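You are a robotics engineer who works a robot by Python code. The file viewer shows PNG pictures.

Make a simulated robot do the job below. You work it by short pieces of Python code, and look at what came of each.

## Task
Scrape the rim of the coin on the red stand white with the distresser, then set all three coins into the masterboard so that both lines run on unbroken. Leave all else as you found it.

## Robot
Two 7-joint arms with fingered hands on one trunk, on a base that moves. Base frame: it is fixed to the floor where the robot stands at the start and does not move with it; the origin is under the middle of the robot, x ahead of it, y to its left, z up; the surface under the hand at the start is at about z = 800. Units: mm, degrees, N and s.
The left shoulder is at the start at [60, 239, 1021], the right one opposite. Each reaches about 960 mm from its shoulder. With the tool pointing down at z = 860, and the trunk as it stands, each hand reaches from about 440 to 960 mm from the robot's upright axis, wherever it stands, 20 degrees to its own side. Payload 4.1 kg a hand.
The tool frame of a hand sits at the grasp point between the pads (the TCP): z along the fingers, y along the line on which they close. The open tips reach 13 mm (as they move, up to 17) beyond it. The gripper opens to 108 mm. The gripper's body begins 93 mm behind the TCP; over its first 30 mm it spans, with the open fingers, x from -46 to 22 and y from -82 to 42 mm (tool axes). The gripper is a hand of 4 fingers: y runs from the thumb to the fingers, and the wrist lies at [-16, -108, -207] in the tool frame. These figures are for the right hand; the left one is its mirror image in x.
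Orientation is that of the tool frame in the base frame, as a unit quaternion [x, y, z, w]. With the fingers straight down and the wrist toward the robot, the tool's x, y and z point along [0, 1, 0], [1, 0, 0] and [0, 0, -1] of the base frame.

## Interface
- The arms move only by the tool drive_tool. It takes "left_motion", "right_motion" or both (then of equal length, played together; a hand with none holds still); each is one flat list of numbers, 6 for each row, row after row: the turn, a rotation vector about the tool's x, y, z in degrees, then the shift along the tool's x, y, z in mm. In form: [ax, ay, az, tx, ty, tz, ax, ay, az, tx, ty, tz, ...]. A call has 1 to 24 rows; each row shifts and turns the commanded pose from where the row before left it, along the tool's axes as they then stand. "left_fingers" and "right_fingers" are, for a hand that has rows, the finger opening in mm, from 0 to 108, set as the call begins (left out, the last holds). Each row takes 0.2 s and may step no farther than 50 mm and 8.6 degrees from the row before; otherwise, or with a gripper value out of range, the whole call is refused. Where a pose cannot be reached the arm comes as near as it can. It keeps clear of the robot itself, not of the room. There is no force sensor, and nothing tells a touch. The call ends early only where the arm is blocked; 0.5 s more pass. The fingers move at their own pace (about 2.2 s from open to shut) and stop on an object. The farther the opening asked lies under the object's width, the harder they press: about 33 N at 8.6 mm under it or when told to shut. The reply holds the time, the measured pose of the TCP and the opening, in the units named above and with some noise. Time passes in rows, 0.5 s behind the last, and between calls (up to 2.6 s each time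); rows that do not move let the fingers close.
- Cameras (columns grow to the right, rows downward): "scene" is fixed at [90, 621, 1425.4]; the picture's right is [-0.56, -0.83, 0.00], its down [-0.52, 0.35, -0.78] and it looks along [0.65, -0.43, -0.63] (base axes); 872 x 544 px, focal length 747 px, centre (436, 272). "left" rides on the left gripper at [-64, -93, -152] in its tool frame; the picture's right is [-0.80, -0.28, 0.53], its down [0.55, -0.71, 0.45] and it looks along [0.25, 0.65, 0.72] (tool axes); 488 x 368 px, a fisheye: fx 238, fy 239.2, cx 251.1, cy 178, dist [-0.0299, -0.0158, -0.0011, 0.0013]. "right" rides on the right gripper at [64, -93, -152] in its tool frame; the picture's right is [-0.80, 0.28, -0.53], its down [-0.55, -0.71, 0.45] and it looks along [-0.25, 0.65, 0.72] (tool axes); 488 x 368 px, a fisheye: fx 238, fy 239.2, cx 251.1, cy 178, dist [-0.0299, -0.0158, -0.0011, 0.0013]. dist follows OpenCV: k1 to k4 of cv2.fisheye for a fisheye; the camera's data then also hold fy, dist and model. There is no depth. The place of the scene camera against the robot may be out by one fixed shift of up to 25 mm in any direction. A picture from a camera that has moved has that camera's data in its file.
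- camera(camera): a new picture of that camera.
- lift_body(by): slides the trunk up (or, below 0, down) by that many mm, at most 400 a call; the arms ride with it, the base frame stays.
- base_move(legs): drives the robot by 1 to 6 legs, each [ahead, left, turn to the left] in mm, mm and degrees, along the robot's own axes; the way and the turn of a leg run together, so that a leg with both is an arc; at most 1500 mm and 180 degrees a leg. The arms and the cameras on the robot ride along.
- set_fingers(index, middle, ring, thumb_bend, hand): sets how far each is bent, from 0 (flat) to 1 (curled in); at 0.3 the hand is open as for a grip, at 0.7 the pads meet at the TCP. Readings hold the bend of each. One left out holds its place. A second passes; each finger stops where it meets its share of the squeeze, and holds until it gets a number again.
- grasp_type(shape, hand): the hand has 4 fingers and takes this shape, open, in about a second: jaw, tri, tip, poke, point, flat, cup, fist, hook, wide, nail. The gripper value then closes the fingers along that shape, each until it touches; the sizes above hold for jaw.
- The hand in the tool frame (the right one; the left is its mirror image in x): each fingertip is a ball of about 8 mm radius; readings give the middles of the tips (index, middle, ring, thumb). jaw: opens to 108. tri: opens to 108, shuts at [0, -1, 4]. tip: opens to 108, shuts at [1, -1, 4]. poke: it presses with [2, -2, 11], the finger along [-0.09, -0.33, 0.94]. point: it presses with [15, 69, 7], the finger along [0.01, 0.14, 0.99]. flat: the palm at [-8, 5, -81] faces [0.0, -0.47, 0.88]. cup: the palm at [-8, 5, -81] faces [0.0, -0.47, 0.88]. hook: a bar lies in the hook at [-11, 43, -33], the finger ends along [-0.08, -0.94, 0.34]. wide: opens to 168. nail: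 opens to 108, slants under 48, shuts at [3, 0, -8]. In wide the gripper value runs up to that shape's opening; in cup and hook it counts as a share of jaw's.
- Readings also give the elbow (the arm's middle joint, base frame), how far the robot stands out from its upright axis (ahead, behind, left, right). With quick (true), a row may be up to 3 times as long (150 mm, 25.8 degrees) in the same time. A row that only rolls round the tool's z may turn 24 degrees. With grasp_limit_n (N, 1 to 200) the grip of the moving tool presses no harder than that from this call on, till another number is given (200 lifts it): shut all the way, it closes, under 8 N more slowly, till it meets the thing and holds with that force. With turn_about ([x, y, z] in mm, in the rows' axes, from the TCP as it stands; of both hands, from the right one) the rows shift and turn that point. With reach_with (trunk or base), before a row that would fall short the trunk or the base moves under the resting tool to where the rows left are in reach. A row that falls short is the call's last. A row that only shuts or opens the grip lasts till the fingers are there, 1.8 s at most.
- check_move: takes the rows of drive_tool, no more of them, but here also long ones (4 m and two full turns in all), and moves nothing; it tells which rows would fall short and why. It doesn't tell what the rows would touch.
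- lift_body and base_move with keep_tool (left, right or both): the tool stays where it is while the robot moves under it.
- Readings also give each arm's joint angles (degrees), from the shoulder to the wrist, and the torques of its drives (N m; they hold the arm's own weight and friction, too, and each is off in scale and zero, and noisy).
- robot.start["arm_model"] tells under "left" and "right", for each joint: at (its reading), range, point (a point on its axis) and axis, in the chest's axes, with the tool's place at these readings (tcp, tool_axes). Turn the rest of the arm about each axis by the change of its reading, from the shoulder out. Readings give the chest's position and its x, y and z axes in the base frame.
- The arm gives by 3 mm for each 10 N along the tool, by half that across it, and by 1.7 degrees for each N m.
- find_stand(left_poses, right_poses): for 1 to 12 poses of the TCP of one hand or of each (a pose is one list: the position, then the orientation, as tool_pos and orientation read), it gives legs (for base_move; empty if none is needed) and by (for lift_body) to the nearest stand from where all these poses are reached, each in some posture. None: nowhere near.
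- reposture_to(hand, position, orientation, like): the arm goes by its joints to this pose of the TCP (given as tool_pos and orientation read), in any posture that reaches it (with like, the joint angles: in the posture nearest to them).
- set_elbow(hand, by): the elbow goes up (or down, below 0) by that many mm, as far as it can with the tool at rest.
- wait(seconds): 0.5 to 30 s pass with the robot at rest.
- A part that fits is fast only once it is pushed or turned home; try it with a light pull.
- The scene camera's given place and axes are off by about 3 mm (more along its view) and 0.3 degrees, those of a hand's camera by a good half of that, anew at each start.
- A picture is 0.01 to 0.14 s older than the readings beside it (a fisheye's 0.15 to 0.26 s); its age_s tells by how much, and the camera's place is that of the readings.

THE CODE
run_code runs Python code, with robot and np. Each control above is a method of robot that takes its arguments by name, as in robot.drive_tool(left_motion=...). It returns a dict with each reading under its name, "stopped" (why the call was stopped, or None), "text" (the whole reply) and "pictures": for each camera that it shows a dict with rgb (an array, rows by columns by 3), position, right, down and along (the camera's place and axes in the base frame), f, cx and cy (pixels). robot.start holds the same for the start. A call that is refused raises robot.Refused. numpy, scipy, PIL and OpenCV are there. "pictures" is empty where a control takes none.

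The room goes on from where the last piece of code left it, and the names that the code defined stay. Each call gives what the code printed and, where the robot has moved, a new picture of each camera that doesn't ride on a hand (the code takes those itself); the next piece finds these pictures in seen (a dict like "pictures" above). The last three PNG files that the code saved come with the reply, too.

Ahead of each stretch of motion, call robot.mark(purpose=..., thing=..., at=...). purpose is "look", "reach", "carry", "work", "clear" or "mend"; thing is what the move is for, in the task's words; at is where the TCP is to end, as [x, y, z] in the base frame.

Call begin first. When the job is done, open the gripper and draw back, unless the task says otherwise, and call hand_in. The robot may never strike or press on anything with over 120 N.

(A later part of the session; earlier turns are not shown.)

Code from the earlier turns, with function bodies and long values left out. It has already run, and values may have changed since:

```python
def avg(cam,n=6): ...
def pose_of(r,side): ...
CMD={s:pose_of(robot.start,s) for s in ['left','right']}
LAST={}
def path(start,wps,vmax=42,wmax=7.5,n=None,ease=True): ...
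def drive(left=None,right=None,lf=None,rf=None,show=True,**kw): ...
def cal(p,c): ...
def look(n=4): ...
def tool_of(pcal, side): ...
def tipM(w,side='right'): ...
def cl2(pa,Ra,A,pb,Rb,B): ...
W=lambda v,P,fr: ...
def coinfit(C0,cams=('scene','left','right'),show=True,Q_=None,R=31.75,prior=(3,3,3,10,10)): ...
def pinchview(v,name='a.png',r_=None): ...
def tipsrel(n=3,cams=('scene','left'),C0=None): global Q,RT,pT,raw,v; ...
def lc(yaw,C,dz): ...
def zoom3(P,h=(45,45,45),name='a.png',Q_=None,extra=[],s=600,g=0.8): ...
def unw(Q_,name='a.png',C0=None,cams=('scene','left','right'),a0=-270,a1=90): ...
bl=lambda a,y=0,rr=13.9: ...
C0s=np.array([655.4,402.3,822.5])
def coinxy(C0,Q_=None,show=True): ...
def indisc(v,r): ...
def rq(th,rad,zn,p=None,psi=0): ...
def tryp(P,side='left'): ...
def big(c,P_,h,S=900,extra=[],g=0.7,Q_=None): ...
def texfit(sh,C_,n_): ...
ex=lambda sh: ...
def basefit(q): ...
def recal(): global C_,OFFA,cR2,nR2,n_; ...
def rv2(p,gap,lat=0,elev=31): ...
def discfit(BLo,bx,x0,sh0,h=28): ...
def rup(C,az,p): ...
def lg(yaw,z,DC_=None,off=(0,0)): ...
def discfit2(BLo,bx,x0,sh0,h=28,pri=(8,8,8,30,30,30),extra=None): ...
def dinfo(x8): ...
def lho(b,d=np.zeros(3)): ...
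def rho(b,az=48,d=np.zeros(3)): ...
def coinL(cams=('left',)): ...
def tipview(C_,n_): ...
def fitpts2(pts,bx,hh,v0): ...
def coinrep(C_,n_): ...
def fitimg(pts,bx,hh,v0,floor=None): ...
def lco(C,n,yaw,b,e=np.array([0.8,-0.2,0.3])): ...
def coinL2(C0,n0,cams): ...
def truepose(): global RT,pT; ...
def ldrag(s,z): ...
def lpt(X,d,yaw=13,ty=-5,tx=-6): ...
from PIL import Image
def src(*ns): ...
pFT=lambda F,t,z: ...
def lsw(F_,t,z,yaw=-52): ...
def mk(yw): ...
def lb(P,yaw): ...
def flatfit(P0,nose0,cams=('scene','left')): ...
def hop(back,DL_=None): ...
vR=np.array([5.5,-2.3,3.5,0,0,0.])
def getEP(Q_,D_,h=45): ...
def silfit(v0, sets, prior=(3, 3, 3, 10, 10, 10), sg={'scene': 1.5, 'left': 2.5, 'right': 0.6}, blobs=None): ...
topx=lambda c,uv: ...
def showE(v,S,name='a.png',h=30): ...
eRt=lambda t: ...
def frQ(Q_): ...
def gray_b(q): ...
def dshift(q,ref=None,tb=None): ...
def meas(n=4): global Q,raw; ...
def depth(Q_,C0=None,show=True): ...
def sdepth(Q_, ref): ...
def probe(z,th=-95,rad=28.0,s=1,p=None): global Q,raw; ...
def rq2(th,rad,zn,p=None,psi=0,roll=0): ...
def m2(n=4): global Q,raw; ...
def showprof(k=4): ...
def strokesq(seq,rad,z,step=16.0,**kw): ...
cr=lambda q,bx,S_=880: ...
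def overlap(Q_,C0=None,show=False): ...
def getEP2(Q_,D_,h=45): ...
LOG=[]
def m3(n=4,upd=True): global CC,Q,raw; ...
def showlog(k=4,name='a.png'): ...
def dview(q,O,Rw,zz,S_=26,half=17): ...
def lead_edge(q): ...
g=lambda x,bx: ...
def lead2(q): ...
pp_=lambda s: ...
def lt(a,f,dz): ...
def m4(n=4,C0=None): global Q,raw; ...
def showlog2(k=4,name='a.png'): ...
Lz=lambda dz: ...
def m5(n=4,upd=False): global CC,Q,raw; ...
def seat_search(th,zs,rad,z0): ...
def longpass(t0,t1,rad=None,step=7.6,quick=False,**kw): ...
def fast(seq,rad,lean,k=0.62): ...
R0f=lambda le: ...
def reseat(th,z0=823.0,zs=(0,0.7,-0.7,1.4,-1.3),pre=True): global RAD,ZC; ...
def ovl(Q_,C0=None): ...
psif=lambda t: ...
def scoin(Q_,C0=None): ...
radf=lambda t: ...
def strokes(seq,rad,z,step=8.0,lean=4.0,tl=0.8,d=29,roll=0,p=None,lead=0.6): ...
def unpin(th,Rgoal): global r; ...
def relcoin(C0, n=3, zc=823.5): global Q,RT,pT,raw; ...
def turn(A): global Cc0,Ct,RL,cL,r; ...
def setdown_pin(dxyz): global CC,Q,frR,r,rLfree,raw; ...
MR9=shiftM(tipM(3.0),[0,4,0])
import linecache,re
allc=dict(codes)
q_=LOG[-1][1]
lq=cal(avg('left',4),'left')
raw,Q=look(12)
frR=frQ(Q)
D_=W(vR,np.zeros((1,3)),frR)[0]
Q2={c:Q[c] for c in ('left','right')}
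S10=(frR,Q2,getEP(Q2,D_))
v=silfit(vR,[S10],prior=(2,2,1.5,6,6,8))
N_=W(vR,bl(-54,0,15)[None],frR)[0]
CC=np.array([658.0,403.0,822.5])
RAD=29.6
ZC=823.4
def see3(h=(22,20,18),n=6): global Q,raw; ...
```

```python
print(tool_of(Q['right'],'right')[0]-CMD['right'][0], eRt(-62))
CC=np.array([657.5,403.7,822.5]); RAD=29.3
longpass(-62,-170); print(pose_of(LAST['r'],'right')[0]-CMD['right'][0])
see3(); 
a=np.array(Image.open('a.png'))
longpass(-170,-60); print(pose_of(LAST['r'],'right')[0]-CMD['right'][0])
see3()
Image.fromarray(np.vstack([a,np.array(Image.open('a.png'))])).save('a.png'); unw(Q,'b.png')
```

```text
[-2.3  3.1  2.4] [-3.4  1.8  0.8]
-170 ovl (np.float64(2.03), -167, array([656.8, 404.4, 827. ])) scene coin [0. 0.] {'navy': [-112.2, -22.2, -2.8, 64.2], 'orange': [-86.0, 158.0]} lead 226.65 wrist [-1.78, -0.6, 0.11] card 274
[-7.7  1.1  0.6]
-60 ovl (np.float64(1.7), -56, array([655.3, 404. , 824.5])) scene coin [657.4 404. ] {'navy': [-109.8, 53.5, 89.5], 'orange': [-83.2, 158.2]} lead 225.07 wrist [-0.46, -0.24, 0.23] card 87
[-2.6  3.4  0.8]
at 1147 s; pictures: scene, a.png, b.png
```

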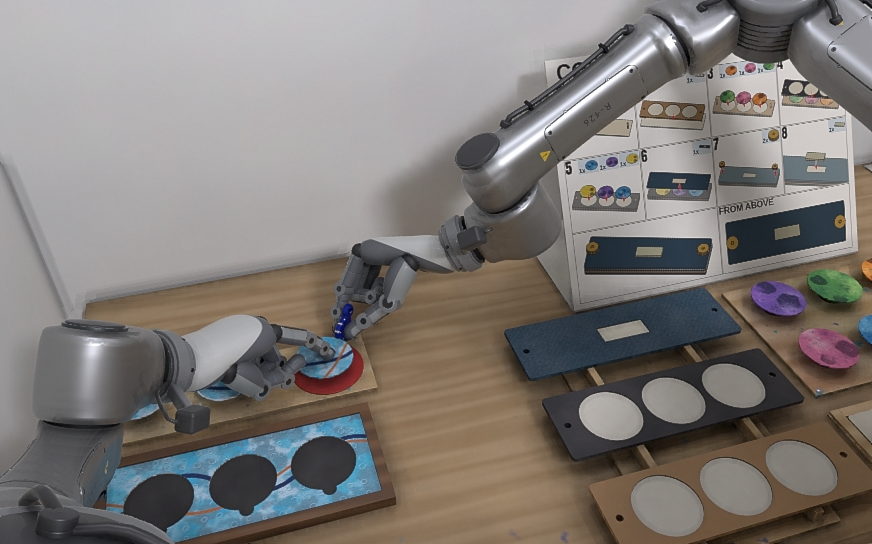

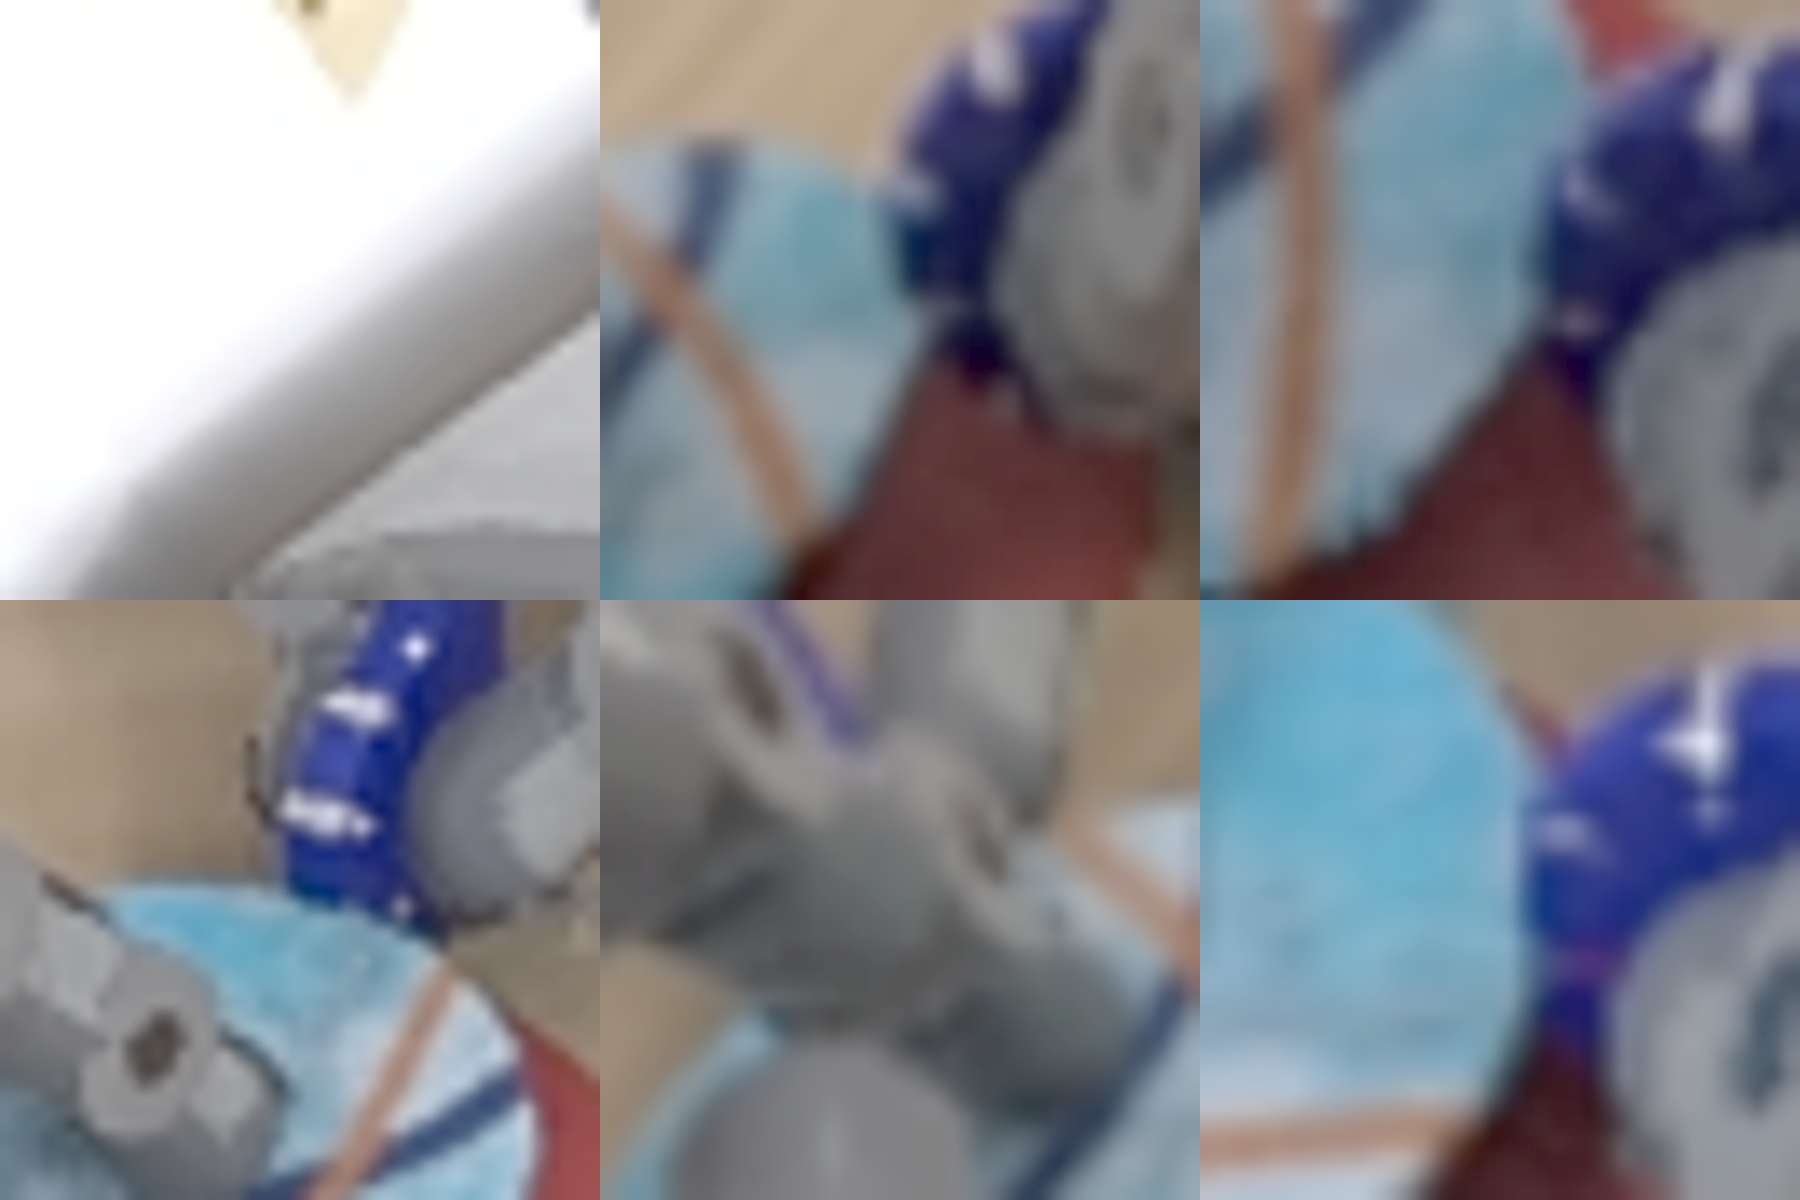

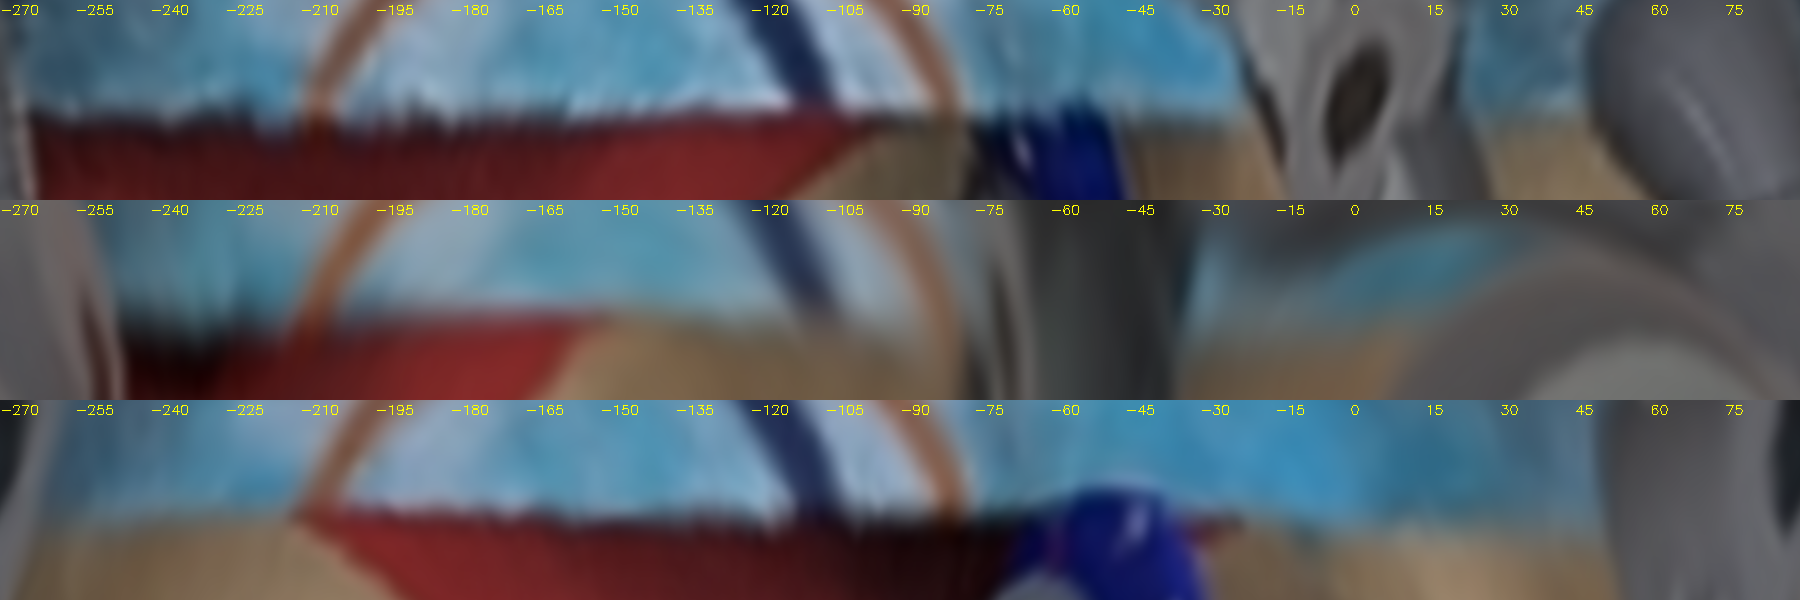

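```python
radf=lambda t:np.interp(t,[-172,-145,-105,-60],[-0.5,-0.6,-0.3,-0.6])
CC=np.array([657.5,403.9,822.5]); ZC=823.2
longpass(-60,-171); print(pose_of(LAST['r'],'right')[0]-CMD['right'][0])
see3(); 
a=np.array(Image.open('a.png'))
longpass(-171,-57); print(pose_of(LAST['r'],'right')[0]-CMD['right'][0])
see3()
Image.fromarray(np.vstack([a,np.array(Image.open('a.png'))])).save('a.png'); unw(Q,'b.png')
```

```text
-171 ovl (np.float64(1.87), -166, array([656.1, 406.1, 827.8])) scene coin [0. 0.] {'navy': [-113.3, -25.2, -5.8, 65.3], 'orange': [-87.1, 157.5]} lead 226.72 wrist [-1.19, -0.99, 0.0] card 274
[-6.   1.4  0.6]
-57 ovl (np.float64(1.88), -54, array([655. , 404.9, 824.3])) scene coin [657.3 404.2] {'navy': [-109.9, 55.5, 92.2], 'orange': [-83.4, 157.9]} lead 225.22 wrist [-0.25, -0.34, 0.07] card 82
[-1.2  3.3  2.8]
at 1154 s; pictures: scene, a.png, b.png
```

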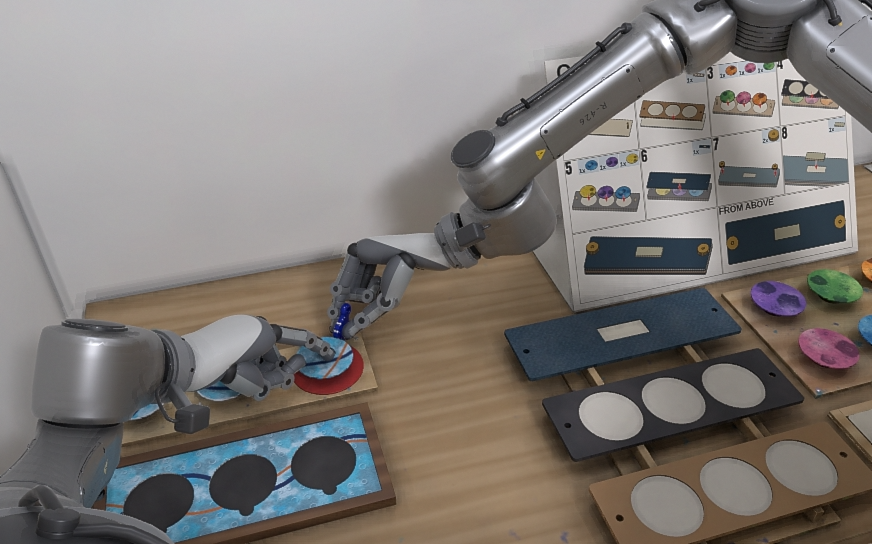

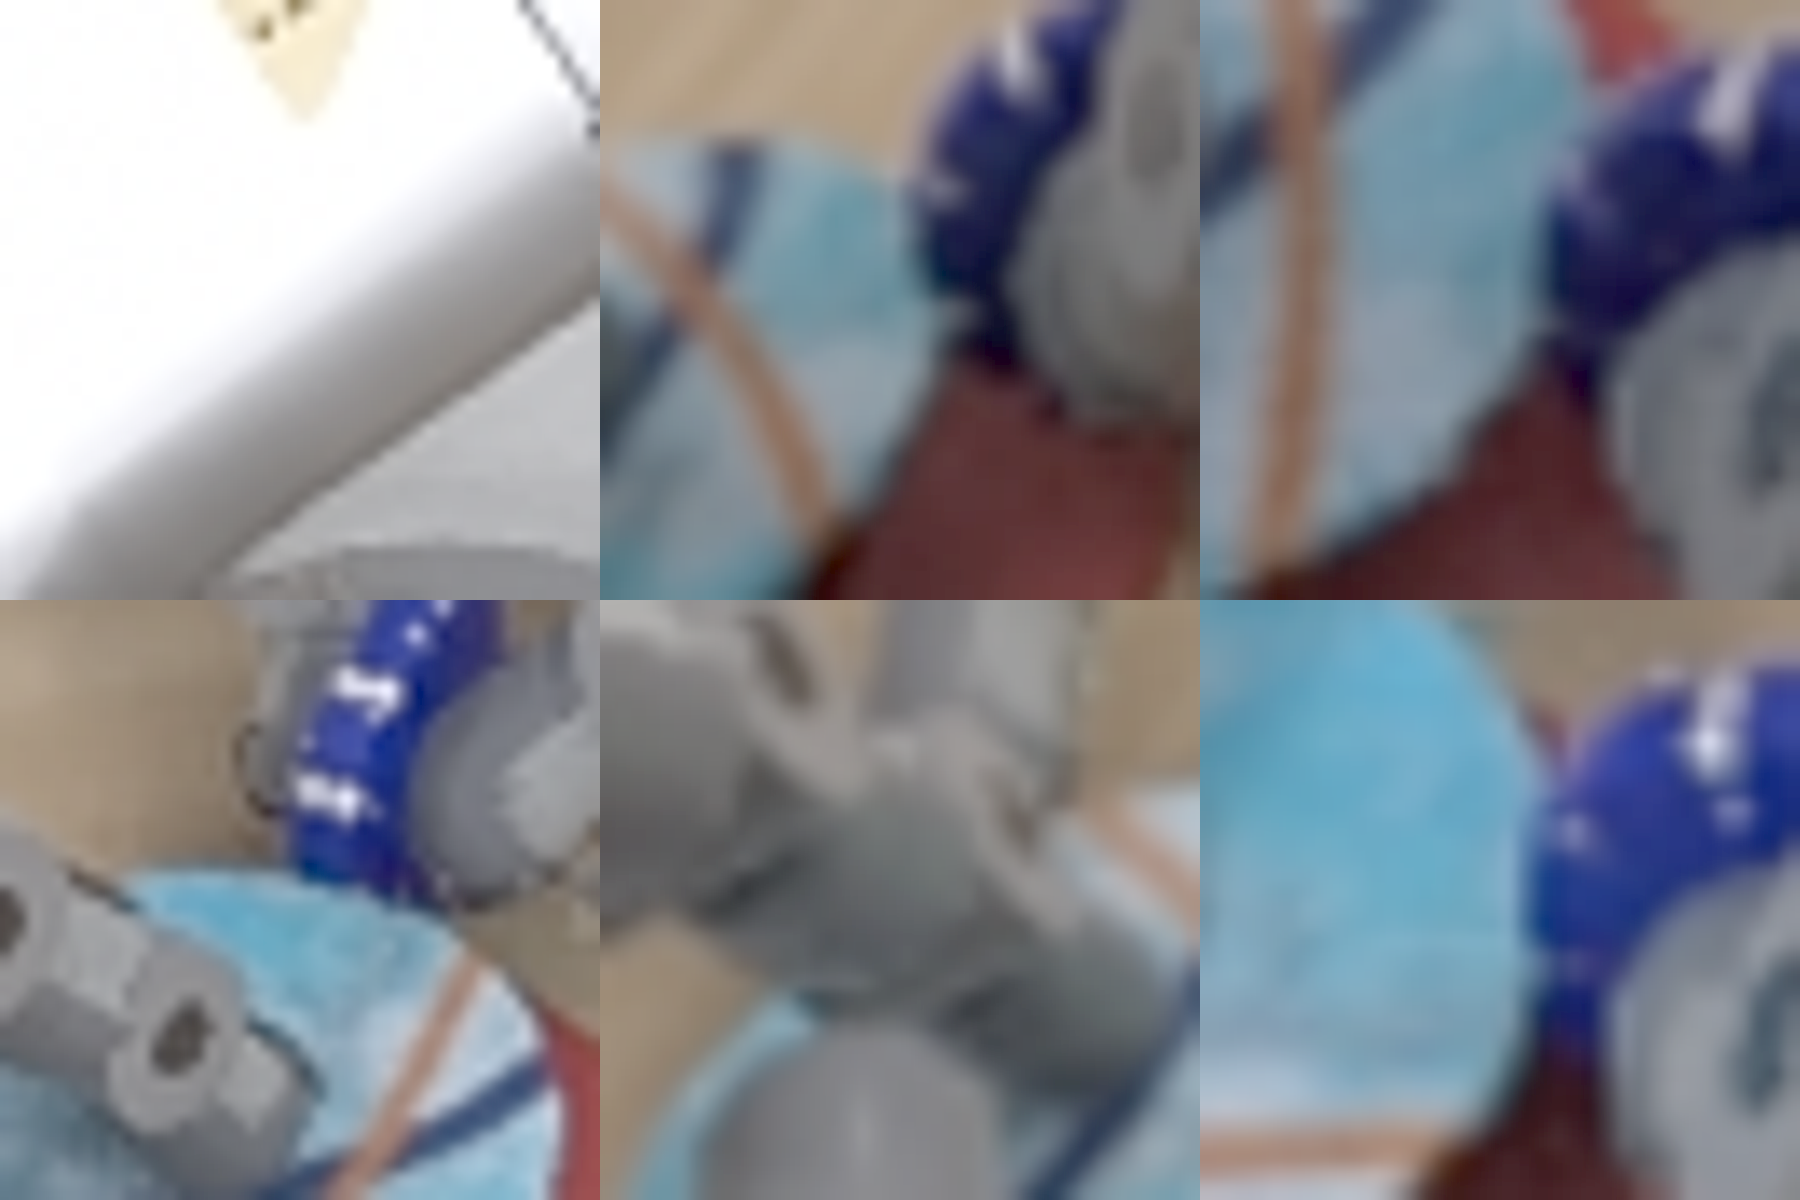

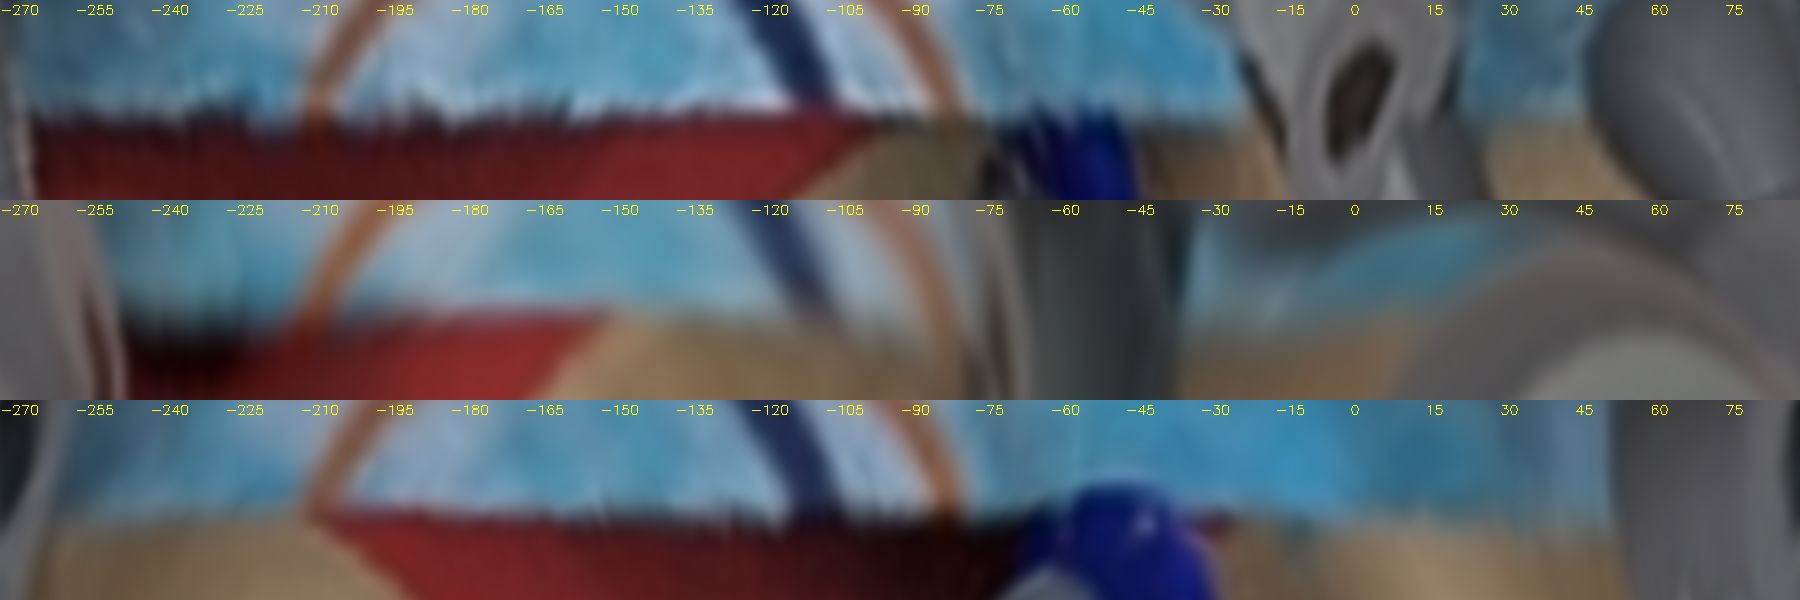

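```python
for k in sorted(allc):
    s=allc[k]
    if k<650:
        m=re.findall(r"[^\n]*(?:roll=-?[1-9]|psi=-?[1-9]|quick=True|p=\d\d)[^\n]*",s)
        for x in m[:2]: print(k,x.strip()[:210])
```

```text
3 def grid(im,xr,yr,s,step=20):
23 def planeview(p,O,ex,ey,xr,yr,s=10,step=10):
26 def tops(Q,z,xr,yr,pts=(),s=8,step=10):
60 def tview(p,z,Fr,tr_,s=8,step=10):
204 r=drive(right=rows,quick=True,show=False); rinfo(r,-88); status(r,['left'])
289 PR=[rflat(-100,33,823,24,psi=-14),rflat(-104,42,827,24,psi=-11),rflat(-110,52,833,25,psi=-7),rflat(-116,58,836,26,psi=-3),rflat(-120,60,837,26)]
306 ql,qr=sim2([CMD['left']],P[-2:]+[rq(-60,26,823,psi=-4)],PL_M,TP2)
318 def runp(seq,rad=26,step=16,quick=True,**kw):
319 r=drive(L[:18],R_[:18],quick=True,show=False); rinfo(r,-181)
319 r=drive(L[18:],R_[18:],quick=True); rinfo(r,-54)
329 r=drive(L[:9],R_[:9],quick=True,show=False); rinfo(r,-181); print(r['right_fingertips'],r['right_tool_pos'],r['right_joint torques'])
329 r=drive(L[9:],R_[9:],quick=True); rinfo(r,-54)
331 L,R_=runp(seq,rad=26.8,step=16.1)
332 r=drive(L[:24],R_[:24],quick=True); after(r,-64)
358 P_,Rm=rq(-178,27.5,823,p=54,psi=14); pl_=lpp(ly,11,LT,C=Cst); q,e,pt=ik('left',*pl_,np.array([80,68,-81,92,143,-45,-51.]),ch)
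359 Rw_=rq(-58,52,834,psi=-3)
362 Rr=[rq(-55,44,828,psi=-3),rq(-52,36,824.6,psi=-4),rq(-51,32,824.2,psi=-4),rq(-51,30,824.2,psi=-4)]
365 r=drive(L[:9],R_[:9],quick=True,show=False); rinfo(r,-178)
365 r=drive(L[9:],R_[9:],quick=True,show=False); after(r,-51); linfo(r); print(r['right_joint angles'])
366 r=drive(L[:9],R_[:9],quick=True,show=False); rinfo(r,-178)
366 r=drive(L[9:],R_[9:],quick=True,show=False); after(r,-51); linfo(r); print(r['right_joint angles'])
371 r=drive(L[:9],R_[:9],quick=True,show=False); rinfo(r,-178)
371 r=drive(L[9:],R_[9:],quick=True,show=False); rinfo(r,-51)
372 r=drive(L[:9],R_[:9],quick=True,show=False); rinfo(r,-178)
372 r=drive(L[9:],R_[9:],quick=True,show=False); rinfo(r,-51)
378 Rw2=rq(-56,52,836,psi=-3); Rr=[CMD['right']]*(len(Ll)-7)+path(CMD['right'],[Rw2],n=7)
379 Rw2=rq(-62,50,836,psi=-3); Rr=[CMD['right']]*(len(Ll)-7)+path(CMD['right'],[Rw2],n=7)
381 Rr=path(CMD['right'],[rq(-54,40,826,psi=-4),rq(-50,33,823.4,psi=-5),rq(-50,29.5,823.2,psi=-5)],vmax=7,wmax=5)
383 L,R_=runp([(-50,-180,823.2),(-180,-55,823.2)],rad=28.8,step=11,lean=3.5,tl=0.8,d=30,lead=1.2); n1=13
383 r=drive(L[:n1],R_[:n1],quick=True,show=False); rinfo(r,-180)
385 L,R_=runp([(-55,-180,823.2),(-180,-56,823.0)],rad=29.0,step=16,lean=3.5,tl=0.8,d=30,lead=1.2); n1=9
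385 r=drive(L[:n1],R_[:n1],quick=True,show=False); rinfo(r,-180)
386 L,R_=runp([(-55,-179,823.2),(-179,-56,823.0)],rad=29.0,step=16,lean=3.5,tl=0.8,d=30,lead=1.2); n1=9
386 r=drive(L[:n1],R_[:n1],quick=True,show=False); rinfo(r,-179)
391 w1=(c0[0]+10*u(-56)+[0,0,1],c0[1]); w2=rq(-95,62,850,p=45); w3=nf(-135,55,845)
392 w2=rq(-105,50,850,p=45); w3=nf(-140,48,842)
489 def stroke(lat,gap,amp=11,cyc=1,p0=51,st=5.5,elev=31):
490 r=drive(right=stroke(-2.0,-3.2,amp=12,st=6,cyc=3),rf=0,grasp_limit_n=14,show=False); p,Rm=pose_of(r,'right')
492 P=stroke(lat,-3.2,amp=12,st=6); l0=-2.0 if lat<0 else -4.5
496 P=[rv2(51,g,0.6,EL) for g in (4,1,-1,-2.2)]+stroke(0.6,-2.4,amp=12,st=6,elev=EL)+stroke(-0.4,-2.6,amp=12,st=6,elev=EL)
499 P=[rv2(52,-2.6,-0.6,EL)]+stroke(-0.5,-3.3,amp=12,st=6,p0=53,elev=EL,cyc=2)
500 r=drive(right=P,rf=0,grasp_limit_n=14,quick=True); rec('brisk')
501 P=[rv2(53,-4.0,-1.3,EL),rv2(53,-4.8,-1.3,EL)]+stroke(-1.3,-5.4,amp=12,st=6,p0=53,elev=EL,cyc=2)
590 dep=46.45-(np.linalg.norm((D-c)[:2])+d[0]); th=np.degrees(np.arctan2(er[1],er[0]))
592 dep=14.7-((D-X)@er+d[0])
596 def strokesq(seq,rad,z,step=16.0,**kw):
596 L,R_=strokesq([-95,-122,-70,-122,-70,-122,-70,-122,-70,-95],26.6,823.3,step=18,roll=2,lean=5)
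633 L,R_=strokes([-75,-108]*5+[-75],RAD,ZC,step=11.1,lean=3.5,tl=0.4,lead=0.3)
633 r=drive(L,R_,quick=True,show=False); ov=m5(5,upd=True)
634 L,R_=strokesq([-80,-128,-80,-128,-80],28.3,ZC,step=24.5,lean=3.5,tl=0.4,lead=0.3); print(steps('right',R_))
634 r=drive(L,R_,quick=True,show=False); ov=m5(4,upd=True)
639 print(th,[ (ps,cl2(*pinP(11,3*u(th)),PL_M,*rq2(th,RAD,ZC,psi=ps),MR9)[0]) for ps in (0,5,10,15)],envx(*rq2(th,RAD+2,ZC,psi=8),MR9))
at 1154 s; pictures: none, as the robot has not moved
```

```python
ov=longpass(-57,-100)
unpin(-100,rq(-95,105,856))
raw,Q=look(3); Cg=coinxy(CC); CC=Cg.copy(); YW=-36
Ll=path(CMD['left'],[lc(YW,Cg,36)],vmax=30); Ld=[lc(YW,Cg+[0.3,1.8,0],dz) for dz in (33,28,22,15,9,4,1,-0.5)]
Ld[-1]=(Ld[-1][0]+Ld[-1][1]@np.array([1.4,-0.8,1.2]),Ld[-1][1]); Ld[-2]=(Ld[-2][0]+Ld[-2][1]@np.array([1.2,-0.6,0]),Ld[-2][1])
cmin=min(cl2(*lc(y,Cg,0),tipM(78,'left'),*CMD['right'],MR9)[0] for y in range(-160,-36,10)); print(cmin,tryp(Ll+Ld))
if cmin>25 and np.linalg.norm(Cg[:2]-C0s[:2])<12:
    robot.mark(purpose='reach',thing='coin on the red stand',at=Ld[-1][0].round().tolist())
    r=drive(left=Ll,show=False); r=robot.grasp_type(shape='tip',hand='left'); LAST['r']=r
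    r=drive(left=Ld,lf=75,grasp_limit_n=4); rel=relcoin(Cg); tipsrel(4,('scene','left','right')); pinchview(v)
```

```text
-100 ovl (np.float64(1.82), -97, array([656.5, 405.2, 824.9])) scene coin [657.6 404.2] {'navy': [-111.7, 83.6], 'orange': [-85.9, 156.2]} lead 217.0 wrist [-1.08, -0.41, 0.1] card 162
card 160 (np.float64(1.0), np.float64(17.7))
scene [658.5 399.7] {'navy': [-110.3, -29.4, 84.2], 'orange': [-84.6, 157.5]}
left [659.  398.7] {'navy': [-110.3, 63.6, 83.6], 'orange': [-85.7, 55.3, 157.8]}
right [659.4 399.7] {'navy': [-109.6, 36.5, 84.8], 'orange': [-83.4, 38.8, 156.6]}
46.4 every row is in reach
t 1169.0 stopped None chest [41.2, 135.8, 1012.3]
left [658.3 396.2 825.6] err [-0.2 -4.8  1.2] rot [-0.3 -0.1 -0.4] w 77.4 tips [[0.1, 44.6, 5.5], [8.3, -3.4, -50.9], [27.5, -7.8, -59.3], [4.8, -45.1, 3.1]] bend [0.42, 0.93, 0.95, 0.42] 
   q [116.4, 55.0, -139.3, 99.9, -8.0, 9.7, 124.0] tau [23.31, 4.38, 8.97, -3.16, 0.83, -0.63, 0.19]
coin [658.6 399.5 823.5] in left [ 3.  -1.   2.7] free z [ 3.  -0.9  2.8] TCP cam [657.6 396.5 825.2] read [658.3 396.2 825.6] tips [0.1, 44.6, 5.5] [4.8, -45.1, 3.1] w 77.4
coin top centre [659.2 399.4 823. ] tilt [ 1.3 -1.1] n [2, 67, 86] med 0.19
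coin in left frame [ 3.3 -0.5  3.2] TCP cam [657.6 396.5 825.2] read [658.3 396.2 825.6]
index above mid-plane: cam -1.1 read -0.7 radial 45.3
thumb above mid-plane: cam -1.0 read -0.7 radial 44.6
at 1169 s; pictures: scene, a.png
```

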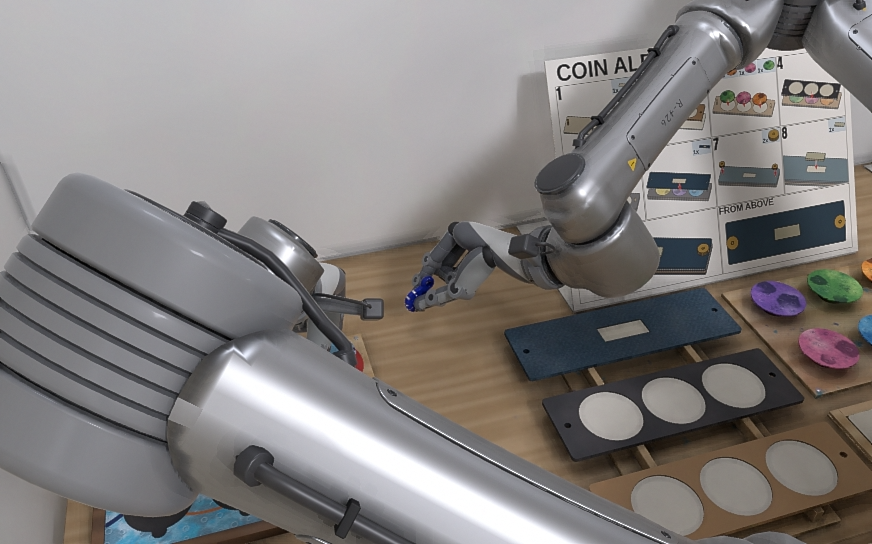

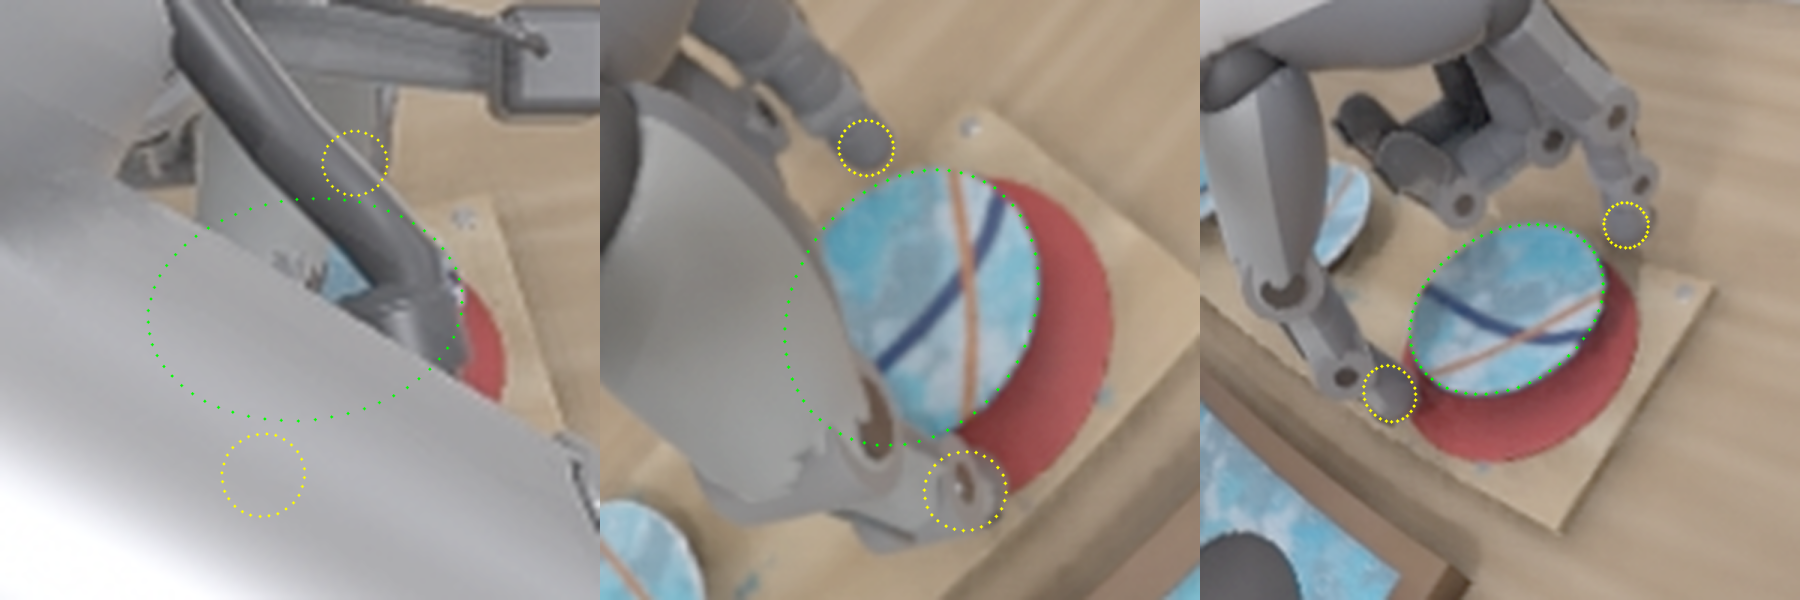

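```python
pL,RL=CMD['left']; g_=(pL+RL@np.array([1.0,-0.2,-0.3]),RL)
r=drive(left=[g_]*7,lf=55,grasp_limit_n=4,show=False); rel=relcoin(Cg); tipsrel(2,('left','right'),C0=Cg+[0,0,1]); pinchview(v)
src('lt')
pL,RL=CMD['left']; cL=np.array([2.1,-0.3,3.5]); Cc0=pL+RL@cL; Ct=np.array([C0s[0]-1.2,C0s[1]+1.0,Cc0[2]])
for A in (118,121): 
    n=int(np.ceil((A-13.6)/7.8)); angs=np.cumsum([2,5]+[(A-13.6)/n]*n+[4.6,2]); print(A,tryp([lt(0,0,1.5),lt(0,0.1,3.0)]+[lt(-a,min(1,0.1+a/35),3.5) for a in angs]))
```

```text
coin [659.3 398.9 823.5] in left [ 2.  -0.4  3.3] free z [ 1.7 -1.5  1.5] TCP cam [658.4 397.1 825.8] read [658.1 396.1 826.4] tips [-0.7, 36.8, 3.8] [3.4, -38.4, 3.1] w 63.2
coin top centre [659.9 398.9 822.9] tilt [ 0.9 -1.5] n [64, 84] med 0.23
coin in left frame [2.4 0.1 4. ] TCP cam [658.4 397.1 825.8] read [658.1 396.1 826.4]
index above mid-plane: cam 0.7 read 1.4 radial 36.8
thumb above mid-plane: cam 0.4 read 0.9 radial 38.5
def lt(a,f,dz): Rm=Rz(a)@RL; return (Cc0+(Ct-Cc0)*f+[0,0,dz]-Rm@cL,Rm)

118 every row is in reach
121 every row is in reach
at 1171 s; pictures: scene, a.png
```

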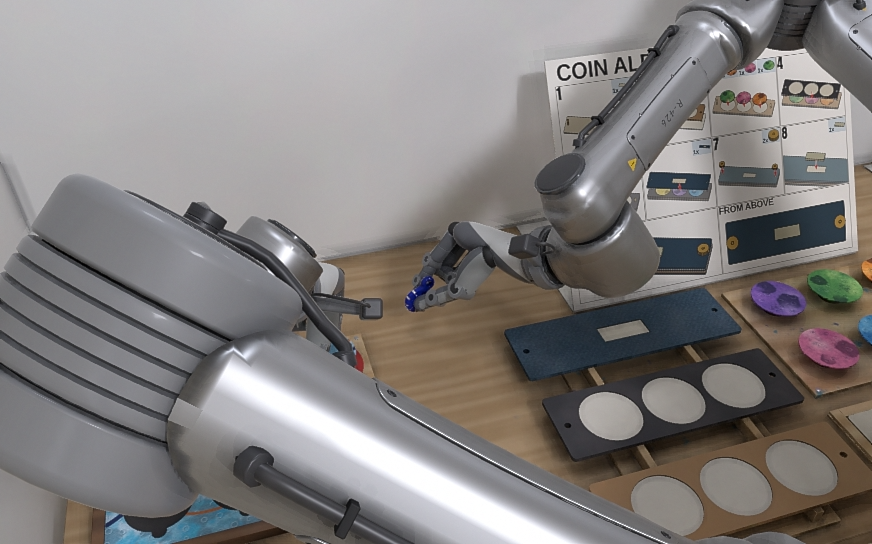

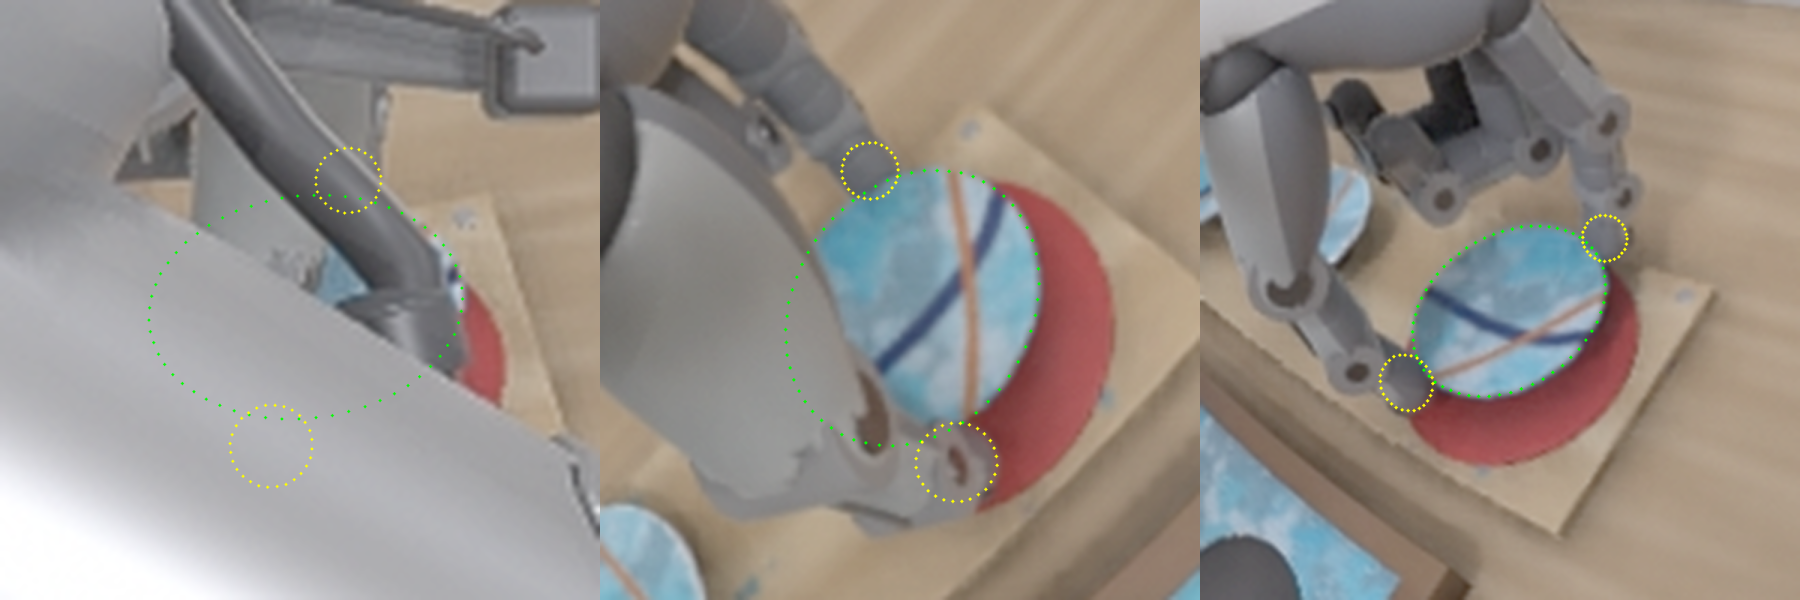

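```python
r=drive(left=[g_],show=False); print(r['left_gripper_width'],r['left_fingertips'])
if r['left_gripper_width']<63.6: turn(120)
```

```text
63.2 [[-0.7, 36.8, 3.8], [10.2, -3.0, -59.6], [26.4, -6.2, -67.0], [3.4, -38.4, 3.1]]
t 1176.8 stopped None chest [42.4, 136.8, 1014.6]
left [653.5 401.8 829. ] err [ 0.4 -3.3  0.8] rot [-0.1 -0.1 -0.1] w 62.2 tips [[-0.4, 35.8, 4.1], [10.2, -3.0, -59.6], [26.4, -6.2, -67.0], [3.4, -38.4, 3.1]] bend [0.48, 0.98, 1.0, 0.45] 
   q [99.1, 30.4, -122.0, 41.1, -25.9, 105.3, 29.3] tau [28.41, 8.88, 7.11, -4.47, 1.43, 0.58, 0.11]
coin top centre [655.2 399.8 826.4] tilt [ 2.9 -0.4] n [61, 42] med 0.22
coin in left frame [ 1.6 -0.5  3.7] TCP cam [654.1 401.2 829.1] read [653.5 401.8 829. ]
index above mid-plane: cam 1.2 read 1.1 radial 36.4
thumb above mid-plane: cam -1.1 read -1.3 radial 37.9
at 1177 s; pictures: scene, a.png
```

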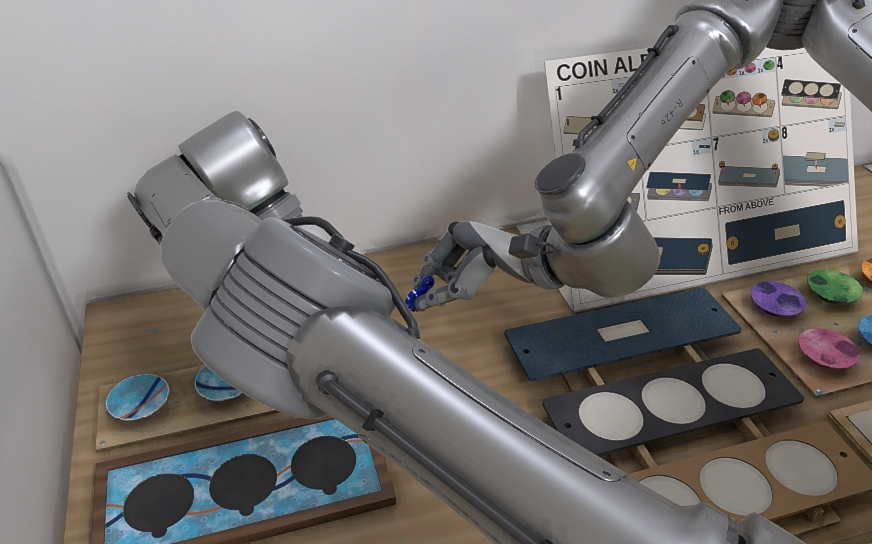

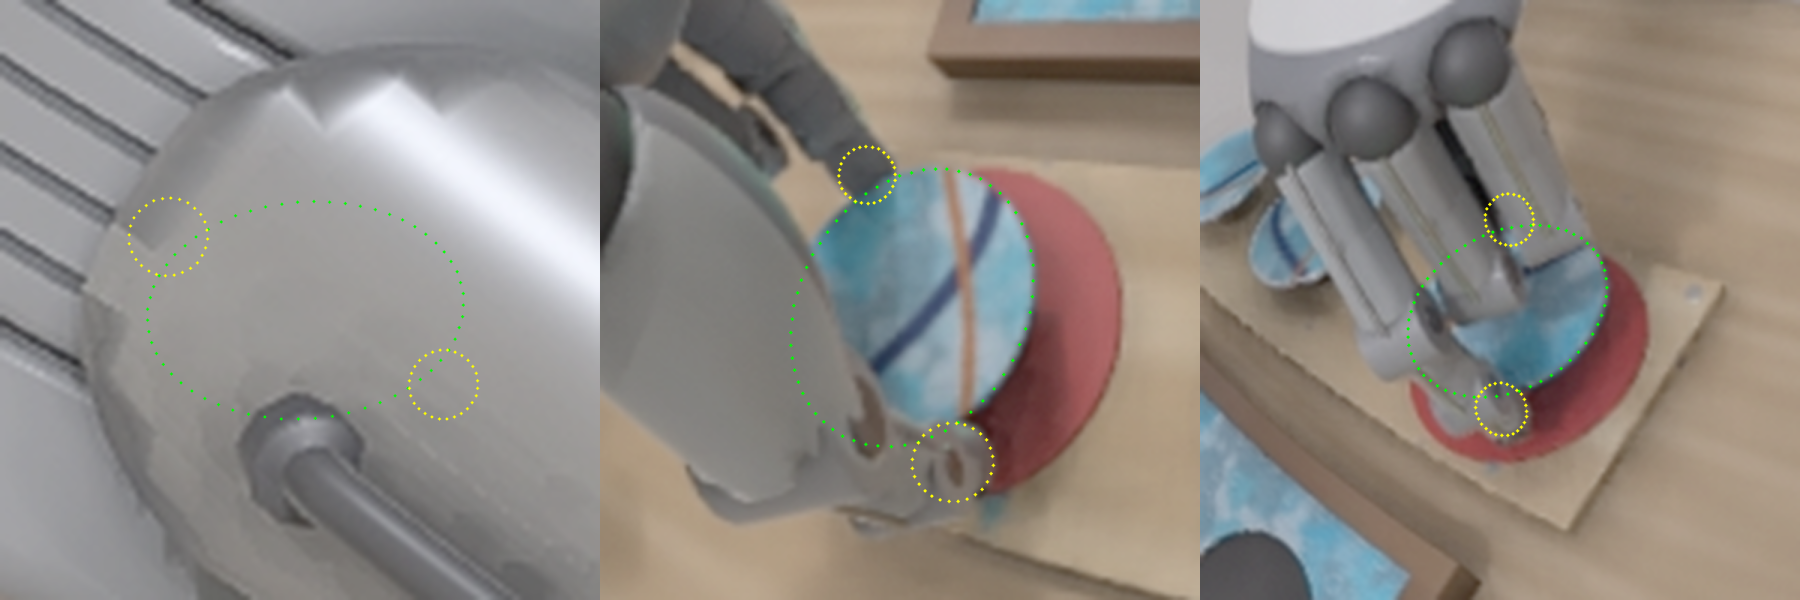

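```python
setdown_pin([0.4,2.8,-2.7])
D_=W(vR,np.zeros((1,3)),frR)[0]; S11=(frR,dict(Q),getEP(Q,D_)); showE(vR,S11); zoom3(CC,(45,55,55),'b.png')
```

```text
79.9
scene [654.  402.4] {'navy': [-28.1, -4.0, 128.9], 'orange': [-28.1, 155.8]}
left [654.7 401.5] {'navy': [-48.9, 100.2, 129.8], 'orange': [156.4]}
right [653.7 403. ] {'navy': [-31.7, 17.4, 126.9], 'orange': [154.3]}
[654.  402.4 822.5] 225.62
at 1187 s; pictures: scene, a.png, b.png
```

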